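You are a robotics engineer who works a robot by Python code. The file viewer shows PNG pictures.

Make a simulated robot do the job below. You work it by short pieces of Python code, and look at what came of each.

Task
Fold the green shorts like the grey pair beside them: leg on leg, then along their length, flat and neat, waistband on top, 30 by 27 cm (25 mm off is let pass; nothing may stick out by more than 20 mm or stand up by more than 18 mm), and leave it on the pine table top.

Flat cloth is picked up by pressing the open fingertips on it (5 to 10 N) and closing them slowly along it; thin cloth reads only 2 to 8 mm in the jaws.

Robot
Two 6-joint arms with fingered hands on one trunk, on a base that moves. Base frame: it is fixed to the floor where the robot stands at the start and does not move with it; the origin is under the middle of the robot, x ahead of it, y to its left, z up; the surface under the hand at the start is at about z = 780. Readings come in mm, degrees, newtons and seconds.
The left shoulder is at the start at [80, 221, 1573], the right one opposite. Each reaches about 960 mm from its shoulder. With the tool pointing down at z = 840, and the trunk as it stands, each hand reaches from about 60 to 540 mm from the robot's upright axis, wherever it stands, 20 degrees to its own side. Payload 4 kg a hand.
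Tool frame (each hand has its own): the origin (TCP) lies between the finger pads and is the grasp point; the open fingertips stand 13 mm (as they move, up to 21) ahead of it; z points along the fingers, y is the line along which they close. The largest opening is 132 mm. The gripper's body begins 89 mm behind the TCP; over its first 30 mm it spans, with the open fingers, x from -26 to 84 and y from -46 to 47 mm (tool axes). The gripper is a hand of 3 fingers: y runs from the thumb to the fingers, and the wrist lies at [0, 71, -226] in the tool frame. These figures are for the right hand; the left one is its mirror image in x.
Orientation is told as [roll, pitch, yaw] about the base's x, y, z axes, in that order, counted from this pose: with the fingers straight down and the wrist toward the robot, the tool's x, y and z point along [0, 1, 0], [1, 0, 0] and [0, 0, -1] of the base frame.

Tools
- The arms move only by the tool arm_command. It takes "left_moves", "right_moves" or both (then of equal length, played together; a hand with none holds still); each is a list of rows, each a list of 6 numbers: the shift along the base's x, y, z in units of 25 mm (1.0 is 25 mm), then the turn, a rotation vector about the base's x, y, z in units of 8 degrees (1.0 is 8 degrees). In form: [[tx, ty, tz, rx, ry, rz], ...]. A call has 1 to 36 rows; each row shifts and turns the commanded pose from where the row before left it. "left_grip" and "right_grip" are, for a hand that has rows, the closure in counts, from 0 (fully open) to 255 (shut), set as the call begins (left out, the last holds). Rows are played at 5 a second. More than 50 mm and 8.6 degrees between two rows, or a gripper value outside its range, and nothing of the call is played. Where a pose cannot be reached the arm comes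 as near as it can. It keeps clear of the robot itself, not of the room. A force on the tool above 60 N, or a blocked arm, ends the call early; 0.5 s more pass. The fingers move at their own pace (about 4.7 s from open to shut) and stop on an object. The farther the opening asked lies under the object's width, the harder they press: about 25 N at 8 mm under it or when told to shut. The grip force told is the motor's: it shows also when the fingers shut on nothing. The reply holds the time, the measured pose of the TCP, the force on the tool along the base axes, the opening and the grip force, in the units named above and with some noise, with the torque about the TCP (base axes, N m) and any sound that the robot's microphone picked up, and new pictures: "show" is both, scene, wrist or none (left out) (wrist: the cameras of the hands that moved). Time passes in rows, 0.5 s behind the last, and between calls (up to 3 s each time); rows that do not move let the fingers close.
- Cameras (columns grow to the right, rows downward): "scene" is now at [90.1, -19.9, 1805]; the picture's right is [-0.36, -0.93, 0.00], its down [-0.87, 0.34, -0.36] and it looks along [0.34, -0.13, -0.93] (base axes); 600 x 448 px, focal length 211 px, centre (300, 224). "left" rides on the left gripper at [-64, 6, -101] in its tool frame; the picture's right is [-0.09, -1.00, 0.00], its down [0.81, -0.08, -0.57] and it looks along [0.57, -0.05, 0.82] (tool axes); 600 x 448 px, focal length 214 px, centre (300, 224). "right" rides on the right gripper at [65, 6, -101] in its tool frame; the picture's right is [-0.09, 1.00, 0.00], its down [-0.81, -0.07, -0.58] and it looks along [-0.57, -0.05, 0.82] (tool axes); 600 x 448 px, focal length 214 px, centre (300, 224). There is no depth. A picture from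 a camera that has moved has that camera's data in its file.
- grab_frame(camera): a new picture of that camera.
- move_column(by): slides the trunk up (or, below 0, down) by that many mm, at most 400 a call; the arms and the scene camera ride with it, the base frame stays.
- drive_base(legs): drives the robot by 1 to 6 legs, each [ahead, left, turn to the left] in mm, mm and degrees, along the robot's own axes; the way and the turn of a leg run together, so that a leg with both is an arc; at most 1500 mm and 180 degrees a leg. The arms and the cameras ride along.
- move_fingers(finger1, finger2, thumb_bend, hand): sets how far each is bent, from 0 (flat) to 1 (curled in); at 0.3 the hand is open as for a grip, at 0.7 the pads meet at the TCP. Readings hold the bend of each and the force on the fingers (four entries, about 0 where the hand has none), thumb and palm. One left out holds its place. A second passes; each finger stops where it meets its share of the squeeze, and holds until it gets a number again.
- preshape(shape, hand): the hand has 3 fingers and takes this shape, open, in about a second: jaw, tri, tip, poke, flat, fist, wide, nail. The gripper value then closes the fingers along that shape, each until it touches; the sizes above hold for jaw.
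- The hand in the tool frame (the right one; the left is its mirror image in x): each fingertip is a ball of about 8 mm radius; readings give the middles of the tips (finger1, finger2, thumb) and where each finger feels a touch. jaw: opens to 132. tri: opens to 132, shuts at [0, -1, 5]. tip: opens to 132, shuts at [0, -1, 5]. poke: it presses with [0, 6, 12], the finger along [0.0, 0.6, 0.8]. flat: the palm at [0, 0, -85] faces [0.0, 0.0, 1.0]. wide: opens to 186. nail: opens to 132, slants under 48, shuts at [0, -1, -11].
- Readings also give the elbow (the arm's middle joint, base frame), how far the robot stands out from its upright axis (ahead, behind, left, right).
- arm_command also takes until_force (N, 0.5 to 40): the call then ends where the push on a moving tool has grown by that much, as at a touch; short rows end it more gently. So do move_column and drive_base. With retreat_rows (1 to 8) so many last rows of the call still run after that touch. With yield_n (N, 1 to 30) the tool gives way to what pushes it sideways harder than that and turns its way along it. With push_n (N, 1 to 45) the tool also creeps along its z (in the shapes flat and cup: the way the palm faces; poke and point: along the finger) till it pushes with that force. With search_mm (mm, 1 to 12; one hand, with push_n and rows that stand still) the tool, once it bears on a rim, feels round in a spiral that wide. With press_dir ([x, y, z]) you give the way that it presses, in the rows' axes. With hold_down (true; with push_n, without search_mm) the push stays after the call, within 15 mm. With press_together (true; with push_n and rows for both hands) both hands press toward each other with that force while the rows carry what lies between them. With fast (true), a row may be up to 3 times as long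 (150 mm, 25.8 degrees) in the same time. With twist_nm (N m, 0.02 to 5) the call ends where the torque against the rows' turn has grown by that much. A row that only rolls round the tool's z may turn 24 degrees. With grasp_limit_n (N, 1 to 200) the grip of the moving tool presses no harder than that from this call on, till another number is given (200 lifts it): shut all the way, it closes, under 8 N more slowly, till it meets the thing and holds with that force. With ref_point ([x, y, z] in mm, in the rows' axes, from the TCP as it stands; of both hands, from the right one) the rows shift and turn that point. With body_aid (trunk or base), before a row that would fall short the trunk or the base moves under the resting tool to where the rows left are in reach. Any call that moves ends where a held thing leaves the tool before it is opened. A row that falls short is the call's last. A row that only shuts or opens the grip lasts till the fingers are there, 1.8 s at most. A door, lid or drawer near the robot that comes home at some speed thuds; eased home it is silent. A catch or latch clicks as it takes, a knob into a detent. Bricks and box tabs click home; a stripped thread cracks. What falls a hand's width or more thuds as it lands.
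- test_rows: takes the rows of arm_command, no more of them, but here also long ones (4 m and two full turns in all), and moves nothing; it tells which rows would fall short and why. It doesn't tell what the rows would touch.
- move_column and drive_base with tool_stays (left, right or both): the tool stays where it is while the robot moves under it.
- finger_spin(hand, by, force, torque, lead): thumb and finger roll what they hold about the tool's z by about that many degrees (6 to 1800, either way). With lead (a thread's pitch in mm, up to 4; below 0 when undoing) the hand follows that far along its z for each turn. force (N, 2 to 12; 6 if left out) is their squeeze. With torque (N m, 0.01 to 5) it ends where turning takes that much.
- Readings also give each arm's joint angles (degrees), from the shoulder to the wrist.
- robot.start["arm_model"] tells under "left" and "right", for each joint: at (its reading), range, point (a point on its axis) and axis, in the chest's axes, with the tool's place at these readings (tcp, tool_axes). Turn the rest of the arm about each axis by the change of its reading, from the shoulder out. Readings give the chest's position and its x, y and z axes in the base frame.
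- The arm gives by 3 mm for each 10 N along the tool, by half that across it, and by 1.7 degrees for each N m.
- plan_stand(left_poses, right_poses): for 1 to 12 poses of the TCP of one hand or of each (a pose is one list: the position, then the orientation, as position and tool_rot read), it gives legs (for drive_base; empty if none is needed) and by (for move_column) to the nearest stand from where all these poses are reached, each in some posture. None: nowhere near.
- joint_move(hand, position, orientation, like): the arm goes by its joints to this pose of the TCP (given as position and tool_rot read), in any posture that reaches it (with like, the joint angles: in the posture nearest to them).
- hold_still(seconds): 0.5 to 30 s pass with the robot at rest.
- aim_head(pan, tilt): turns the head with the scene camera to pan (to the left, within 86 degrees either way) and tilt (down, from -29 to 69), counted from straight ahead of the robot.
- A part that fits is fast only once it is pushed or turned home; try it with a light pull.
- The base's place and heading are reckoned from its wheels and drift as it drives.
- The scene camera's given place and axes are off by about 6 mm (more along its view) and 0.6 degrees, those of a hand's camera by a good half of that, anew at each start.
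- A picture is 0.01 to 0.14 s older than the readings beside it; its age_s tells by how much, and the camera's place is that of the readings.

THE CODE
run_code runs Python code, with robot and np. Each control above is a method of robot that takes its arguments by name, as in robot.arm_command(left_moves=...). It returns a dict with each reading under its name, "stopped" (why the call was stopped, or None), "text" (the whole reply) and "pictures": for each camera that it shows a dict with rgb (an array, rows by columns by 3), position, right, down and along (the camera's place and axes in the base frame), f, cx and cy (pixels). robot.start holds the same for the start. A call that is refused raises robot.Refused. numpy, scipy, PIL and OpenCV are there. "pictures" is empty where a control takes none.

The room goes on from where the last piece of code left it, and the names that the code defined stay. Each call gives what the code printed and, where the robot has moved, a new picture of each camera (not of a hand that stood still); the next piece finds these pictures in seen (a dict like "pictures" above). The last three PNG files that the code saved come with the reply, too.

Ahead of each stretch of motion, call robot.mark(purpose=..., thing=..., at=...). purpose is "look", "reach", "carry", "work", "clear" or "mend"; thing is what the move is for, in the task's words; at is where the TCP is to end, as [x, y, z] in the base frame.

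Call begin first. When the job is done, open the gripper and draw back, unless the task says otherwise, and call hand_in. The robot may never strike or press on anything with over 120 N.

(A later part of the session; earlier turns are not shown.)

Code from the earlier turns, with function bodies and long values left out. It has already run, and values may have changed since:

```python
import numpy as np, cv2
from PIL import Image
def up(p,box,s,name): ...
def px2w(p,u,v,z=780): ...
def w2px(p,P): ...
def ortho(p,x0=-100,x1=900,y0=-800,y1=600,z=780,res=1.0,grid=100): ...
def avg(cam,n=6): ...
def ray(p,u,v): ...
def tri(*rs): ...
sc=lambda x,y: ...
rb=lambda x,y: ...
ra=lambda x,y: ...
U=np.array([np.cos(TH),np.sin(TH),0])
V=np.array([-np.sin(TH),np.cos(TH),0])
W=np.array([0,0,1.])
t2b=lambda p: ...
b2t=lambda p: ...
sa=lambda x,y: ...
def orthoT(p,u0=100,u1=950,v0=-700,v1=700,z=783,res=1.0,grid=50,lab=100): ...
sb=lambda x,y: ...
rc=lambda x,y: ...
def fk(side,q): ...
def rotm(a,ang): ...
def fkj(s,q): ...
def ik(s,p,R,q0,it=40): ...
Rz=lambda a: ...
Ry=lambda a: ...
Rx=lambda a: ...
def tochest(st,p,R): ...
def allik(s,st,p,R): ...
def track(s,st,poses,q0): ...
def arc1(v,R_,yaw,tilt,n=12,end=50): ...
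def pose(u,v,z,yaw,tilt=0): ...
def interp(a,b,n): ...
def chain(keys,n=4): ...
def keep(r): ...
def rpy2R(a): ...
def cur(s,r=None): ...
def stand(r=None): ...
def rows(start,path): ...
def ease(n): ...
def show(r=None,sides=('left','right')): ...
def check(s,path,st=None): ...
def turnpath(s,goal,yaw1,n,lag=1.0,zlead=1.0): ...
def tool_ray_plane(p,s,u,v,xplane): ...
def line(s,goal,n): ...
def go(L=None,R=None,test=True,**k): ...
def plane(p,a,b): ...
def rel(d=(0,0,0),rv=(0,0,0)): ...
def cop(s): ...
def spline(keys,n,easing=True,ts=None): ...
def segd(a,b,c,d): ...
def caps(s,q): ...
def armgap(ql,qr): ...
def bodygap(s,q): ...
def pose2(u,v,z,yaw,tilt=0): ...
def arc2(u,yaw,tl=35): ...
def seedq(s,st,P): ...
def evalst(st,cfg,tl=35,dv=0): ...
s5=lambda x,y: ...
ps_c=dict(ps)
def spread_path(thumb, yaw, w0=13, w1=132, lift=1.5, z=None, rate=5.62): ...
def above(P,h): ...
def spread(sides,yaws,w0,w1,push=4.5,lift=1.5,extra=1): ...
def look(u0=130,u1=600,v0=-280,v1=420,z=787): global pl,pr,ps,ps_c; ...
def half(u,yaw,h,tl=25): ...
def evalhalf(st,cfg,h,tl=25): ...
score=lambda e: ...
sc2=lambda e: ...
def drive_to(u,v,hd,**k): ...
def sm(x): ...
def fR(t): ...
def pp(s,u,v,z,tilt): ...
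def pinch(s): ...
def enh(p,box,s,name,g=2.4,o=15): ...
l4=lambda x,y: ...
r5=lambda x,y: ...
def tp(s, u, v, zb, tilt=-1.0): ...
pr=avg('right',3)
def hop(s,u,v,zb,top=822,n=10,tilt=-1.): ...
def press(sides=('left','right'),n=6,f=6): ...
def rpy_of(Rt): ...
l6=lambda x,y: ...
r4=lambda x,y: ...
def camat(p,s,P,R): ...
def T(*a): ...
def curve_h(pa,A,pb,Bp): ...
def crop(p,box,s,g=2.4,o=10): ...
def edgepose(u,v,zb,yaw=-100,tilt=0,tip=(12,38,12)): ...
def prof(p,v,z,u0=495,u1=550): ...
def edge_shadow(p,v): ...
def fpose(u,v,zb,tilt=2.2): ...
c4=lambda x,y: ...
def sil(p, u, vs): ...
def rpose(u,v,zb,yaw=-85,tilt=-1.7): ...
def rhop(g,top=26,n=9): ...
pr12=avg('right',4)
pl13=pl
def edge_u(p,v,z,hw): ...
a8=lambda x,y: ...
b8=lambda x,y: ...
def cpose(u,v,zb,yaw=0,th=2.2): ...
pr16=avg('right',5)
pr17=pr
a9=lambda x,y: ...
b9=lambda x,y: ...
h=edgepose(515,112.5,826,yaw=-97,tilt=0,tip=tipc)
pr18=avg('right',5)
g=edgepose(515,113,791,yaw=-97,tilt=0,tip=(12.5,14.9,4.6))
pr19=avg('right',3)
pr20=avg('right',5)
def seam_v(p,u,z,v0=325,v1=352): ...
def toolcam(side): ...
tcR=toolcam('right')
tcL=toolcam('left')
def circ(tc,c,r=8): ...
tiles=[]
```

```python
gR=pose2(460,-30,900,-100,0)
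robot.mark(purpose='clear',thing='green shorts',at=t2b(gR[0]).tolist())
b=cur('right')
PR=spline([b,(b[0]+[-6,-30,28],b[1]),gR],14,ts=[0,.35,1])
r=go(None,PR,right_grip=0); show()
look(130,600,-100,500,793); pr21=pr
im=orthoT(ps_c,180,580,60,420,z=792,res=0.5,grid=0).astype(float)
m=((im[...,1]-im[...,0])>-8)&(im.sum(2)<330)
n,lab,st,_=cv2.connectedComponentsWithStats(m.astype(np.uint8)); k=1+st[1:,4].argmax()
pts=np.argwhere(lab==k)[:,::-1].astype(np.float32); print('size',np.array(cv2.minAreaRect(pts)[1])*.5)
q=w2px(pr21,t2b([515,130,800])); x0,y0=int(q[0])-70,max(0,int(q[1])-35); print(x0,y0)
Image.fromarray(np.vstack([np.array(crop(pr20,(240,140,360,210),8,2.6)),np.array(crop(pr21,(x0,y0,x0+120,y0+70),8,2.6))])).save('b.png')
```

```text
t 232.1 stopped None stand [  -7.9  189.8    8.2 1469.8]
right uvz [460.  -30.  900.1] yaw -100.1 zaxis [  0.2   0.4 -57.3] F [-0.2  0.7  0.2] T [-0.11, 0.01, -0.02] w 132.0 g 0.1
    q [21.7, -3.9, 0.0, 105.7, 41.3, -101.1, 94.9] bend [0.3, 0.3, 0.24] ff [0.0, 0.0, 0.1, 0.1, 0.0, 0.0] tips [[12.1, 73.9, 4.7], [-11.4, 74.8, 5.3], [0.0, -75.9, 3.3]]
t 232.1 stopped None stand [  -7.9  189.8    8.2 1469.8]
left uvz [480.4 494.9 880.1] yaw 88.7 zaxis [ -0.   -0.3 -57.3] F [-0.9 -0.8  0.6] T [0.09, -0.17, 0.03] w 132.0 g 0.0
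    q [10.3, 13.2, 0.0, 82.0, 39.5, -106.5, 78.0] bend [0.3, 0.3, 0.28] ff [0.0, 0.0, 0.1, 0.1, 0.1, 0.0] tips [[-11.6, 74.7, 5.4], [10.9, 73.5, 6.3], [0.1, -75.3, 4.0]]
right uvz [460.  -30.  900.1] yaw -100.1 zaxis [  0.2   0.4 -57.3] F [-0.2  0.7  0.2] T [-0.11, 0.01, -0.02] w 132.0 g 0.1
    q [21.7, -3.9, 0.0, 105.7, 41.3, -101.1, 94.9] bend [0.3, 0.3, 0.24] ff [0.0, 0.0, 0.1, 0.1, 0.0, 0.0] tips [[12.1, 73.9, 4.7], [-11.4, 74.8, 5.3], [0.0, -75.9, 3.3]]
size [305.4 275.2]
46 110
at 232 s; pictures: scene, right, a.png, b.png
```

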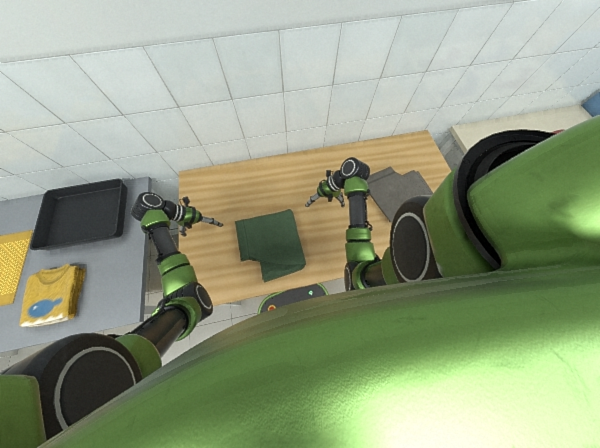

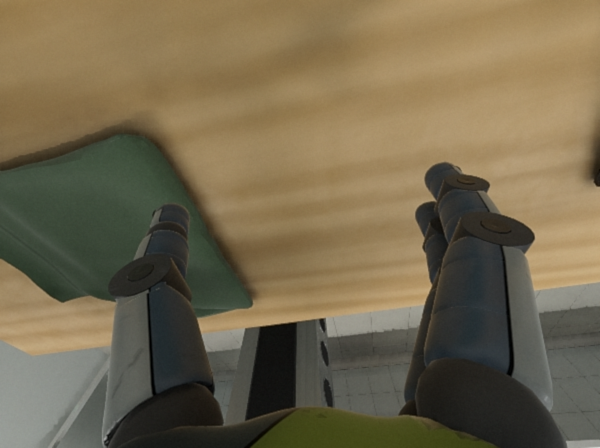

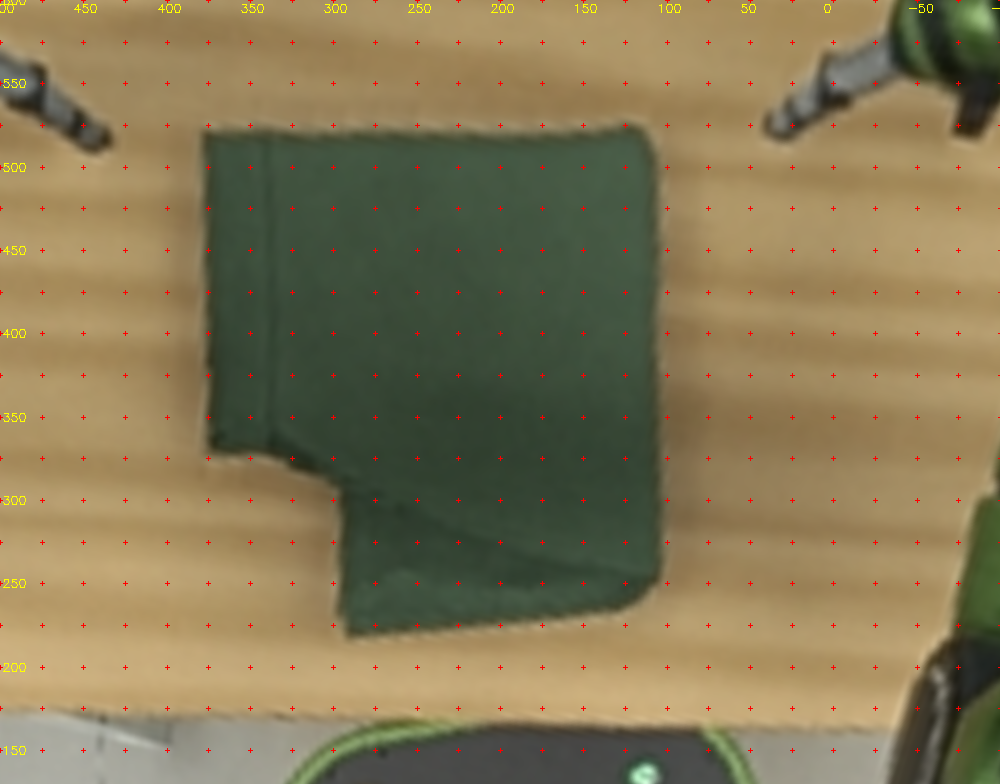

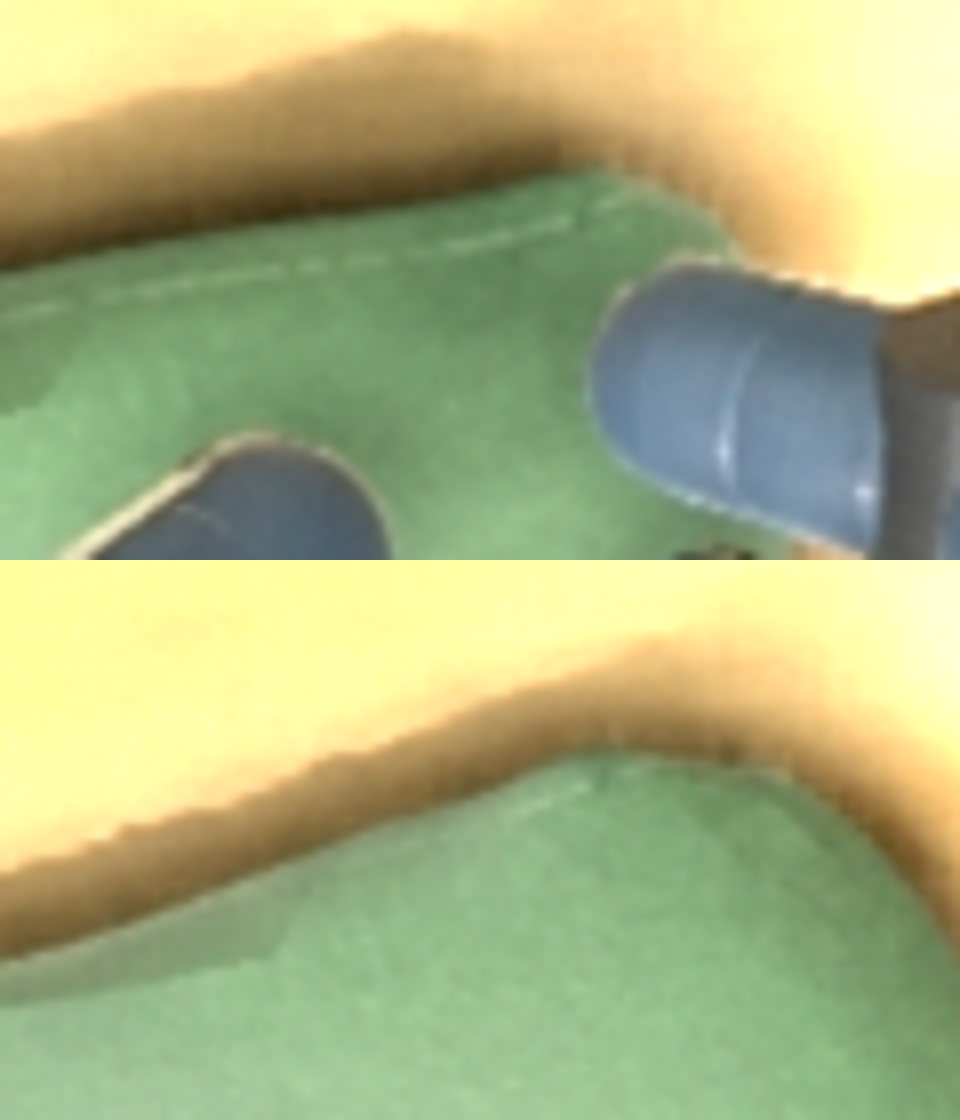

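```python
print('stitch end',T((pr20,2*(240+572/8),2*(140+220/8)),(pr21,2*(x0+592/8),2*(y0+(785-560)/8))))
```

```text
stitch end ([519.5, 117.2, 806.5], [0.5, 0.5])
at 232 s; pictures: none, as the robot has not moved
```

Request:
hand_in()

```text
Handed in.
```

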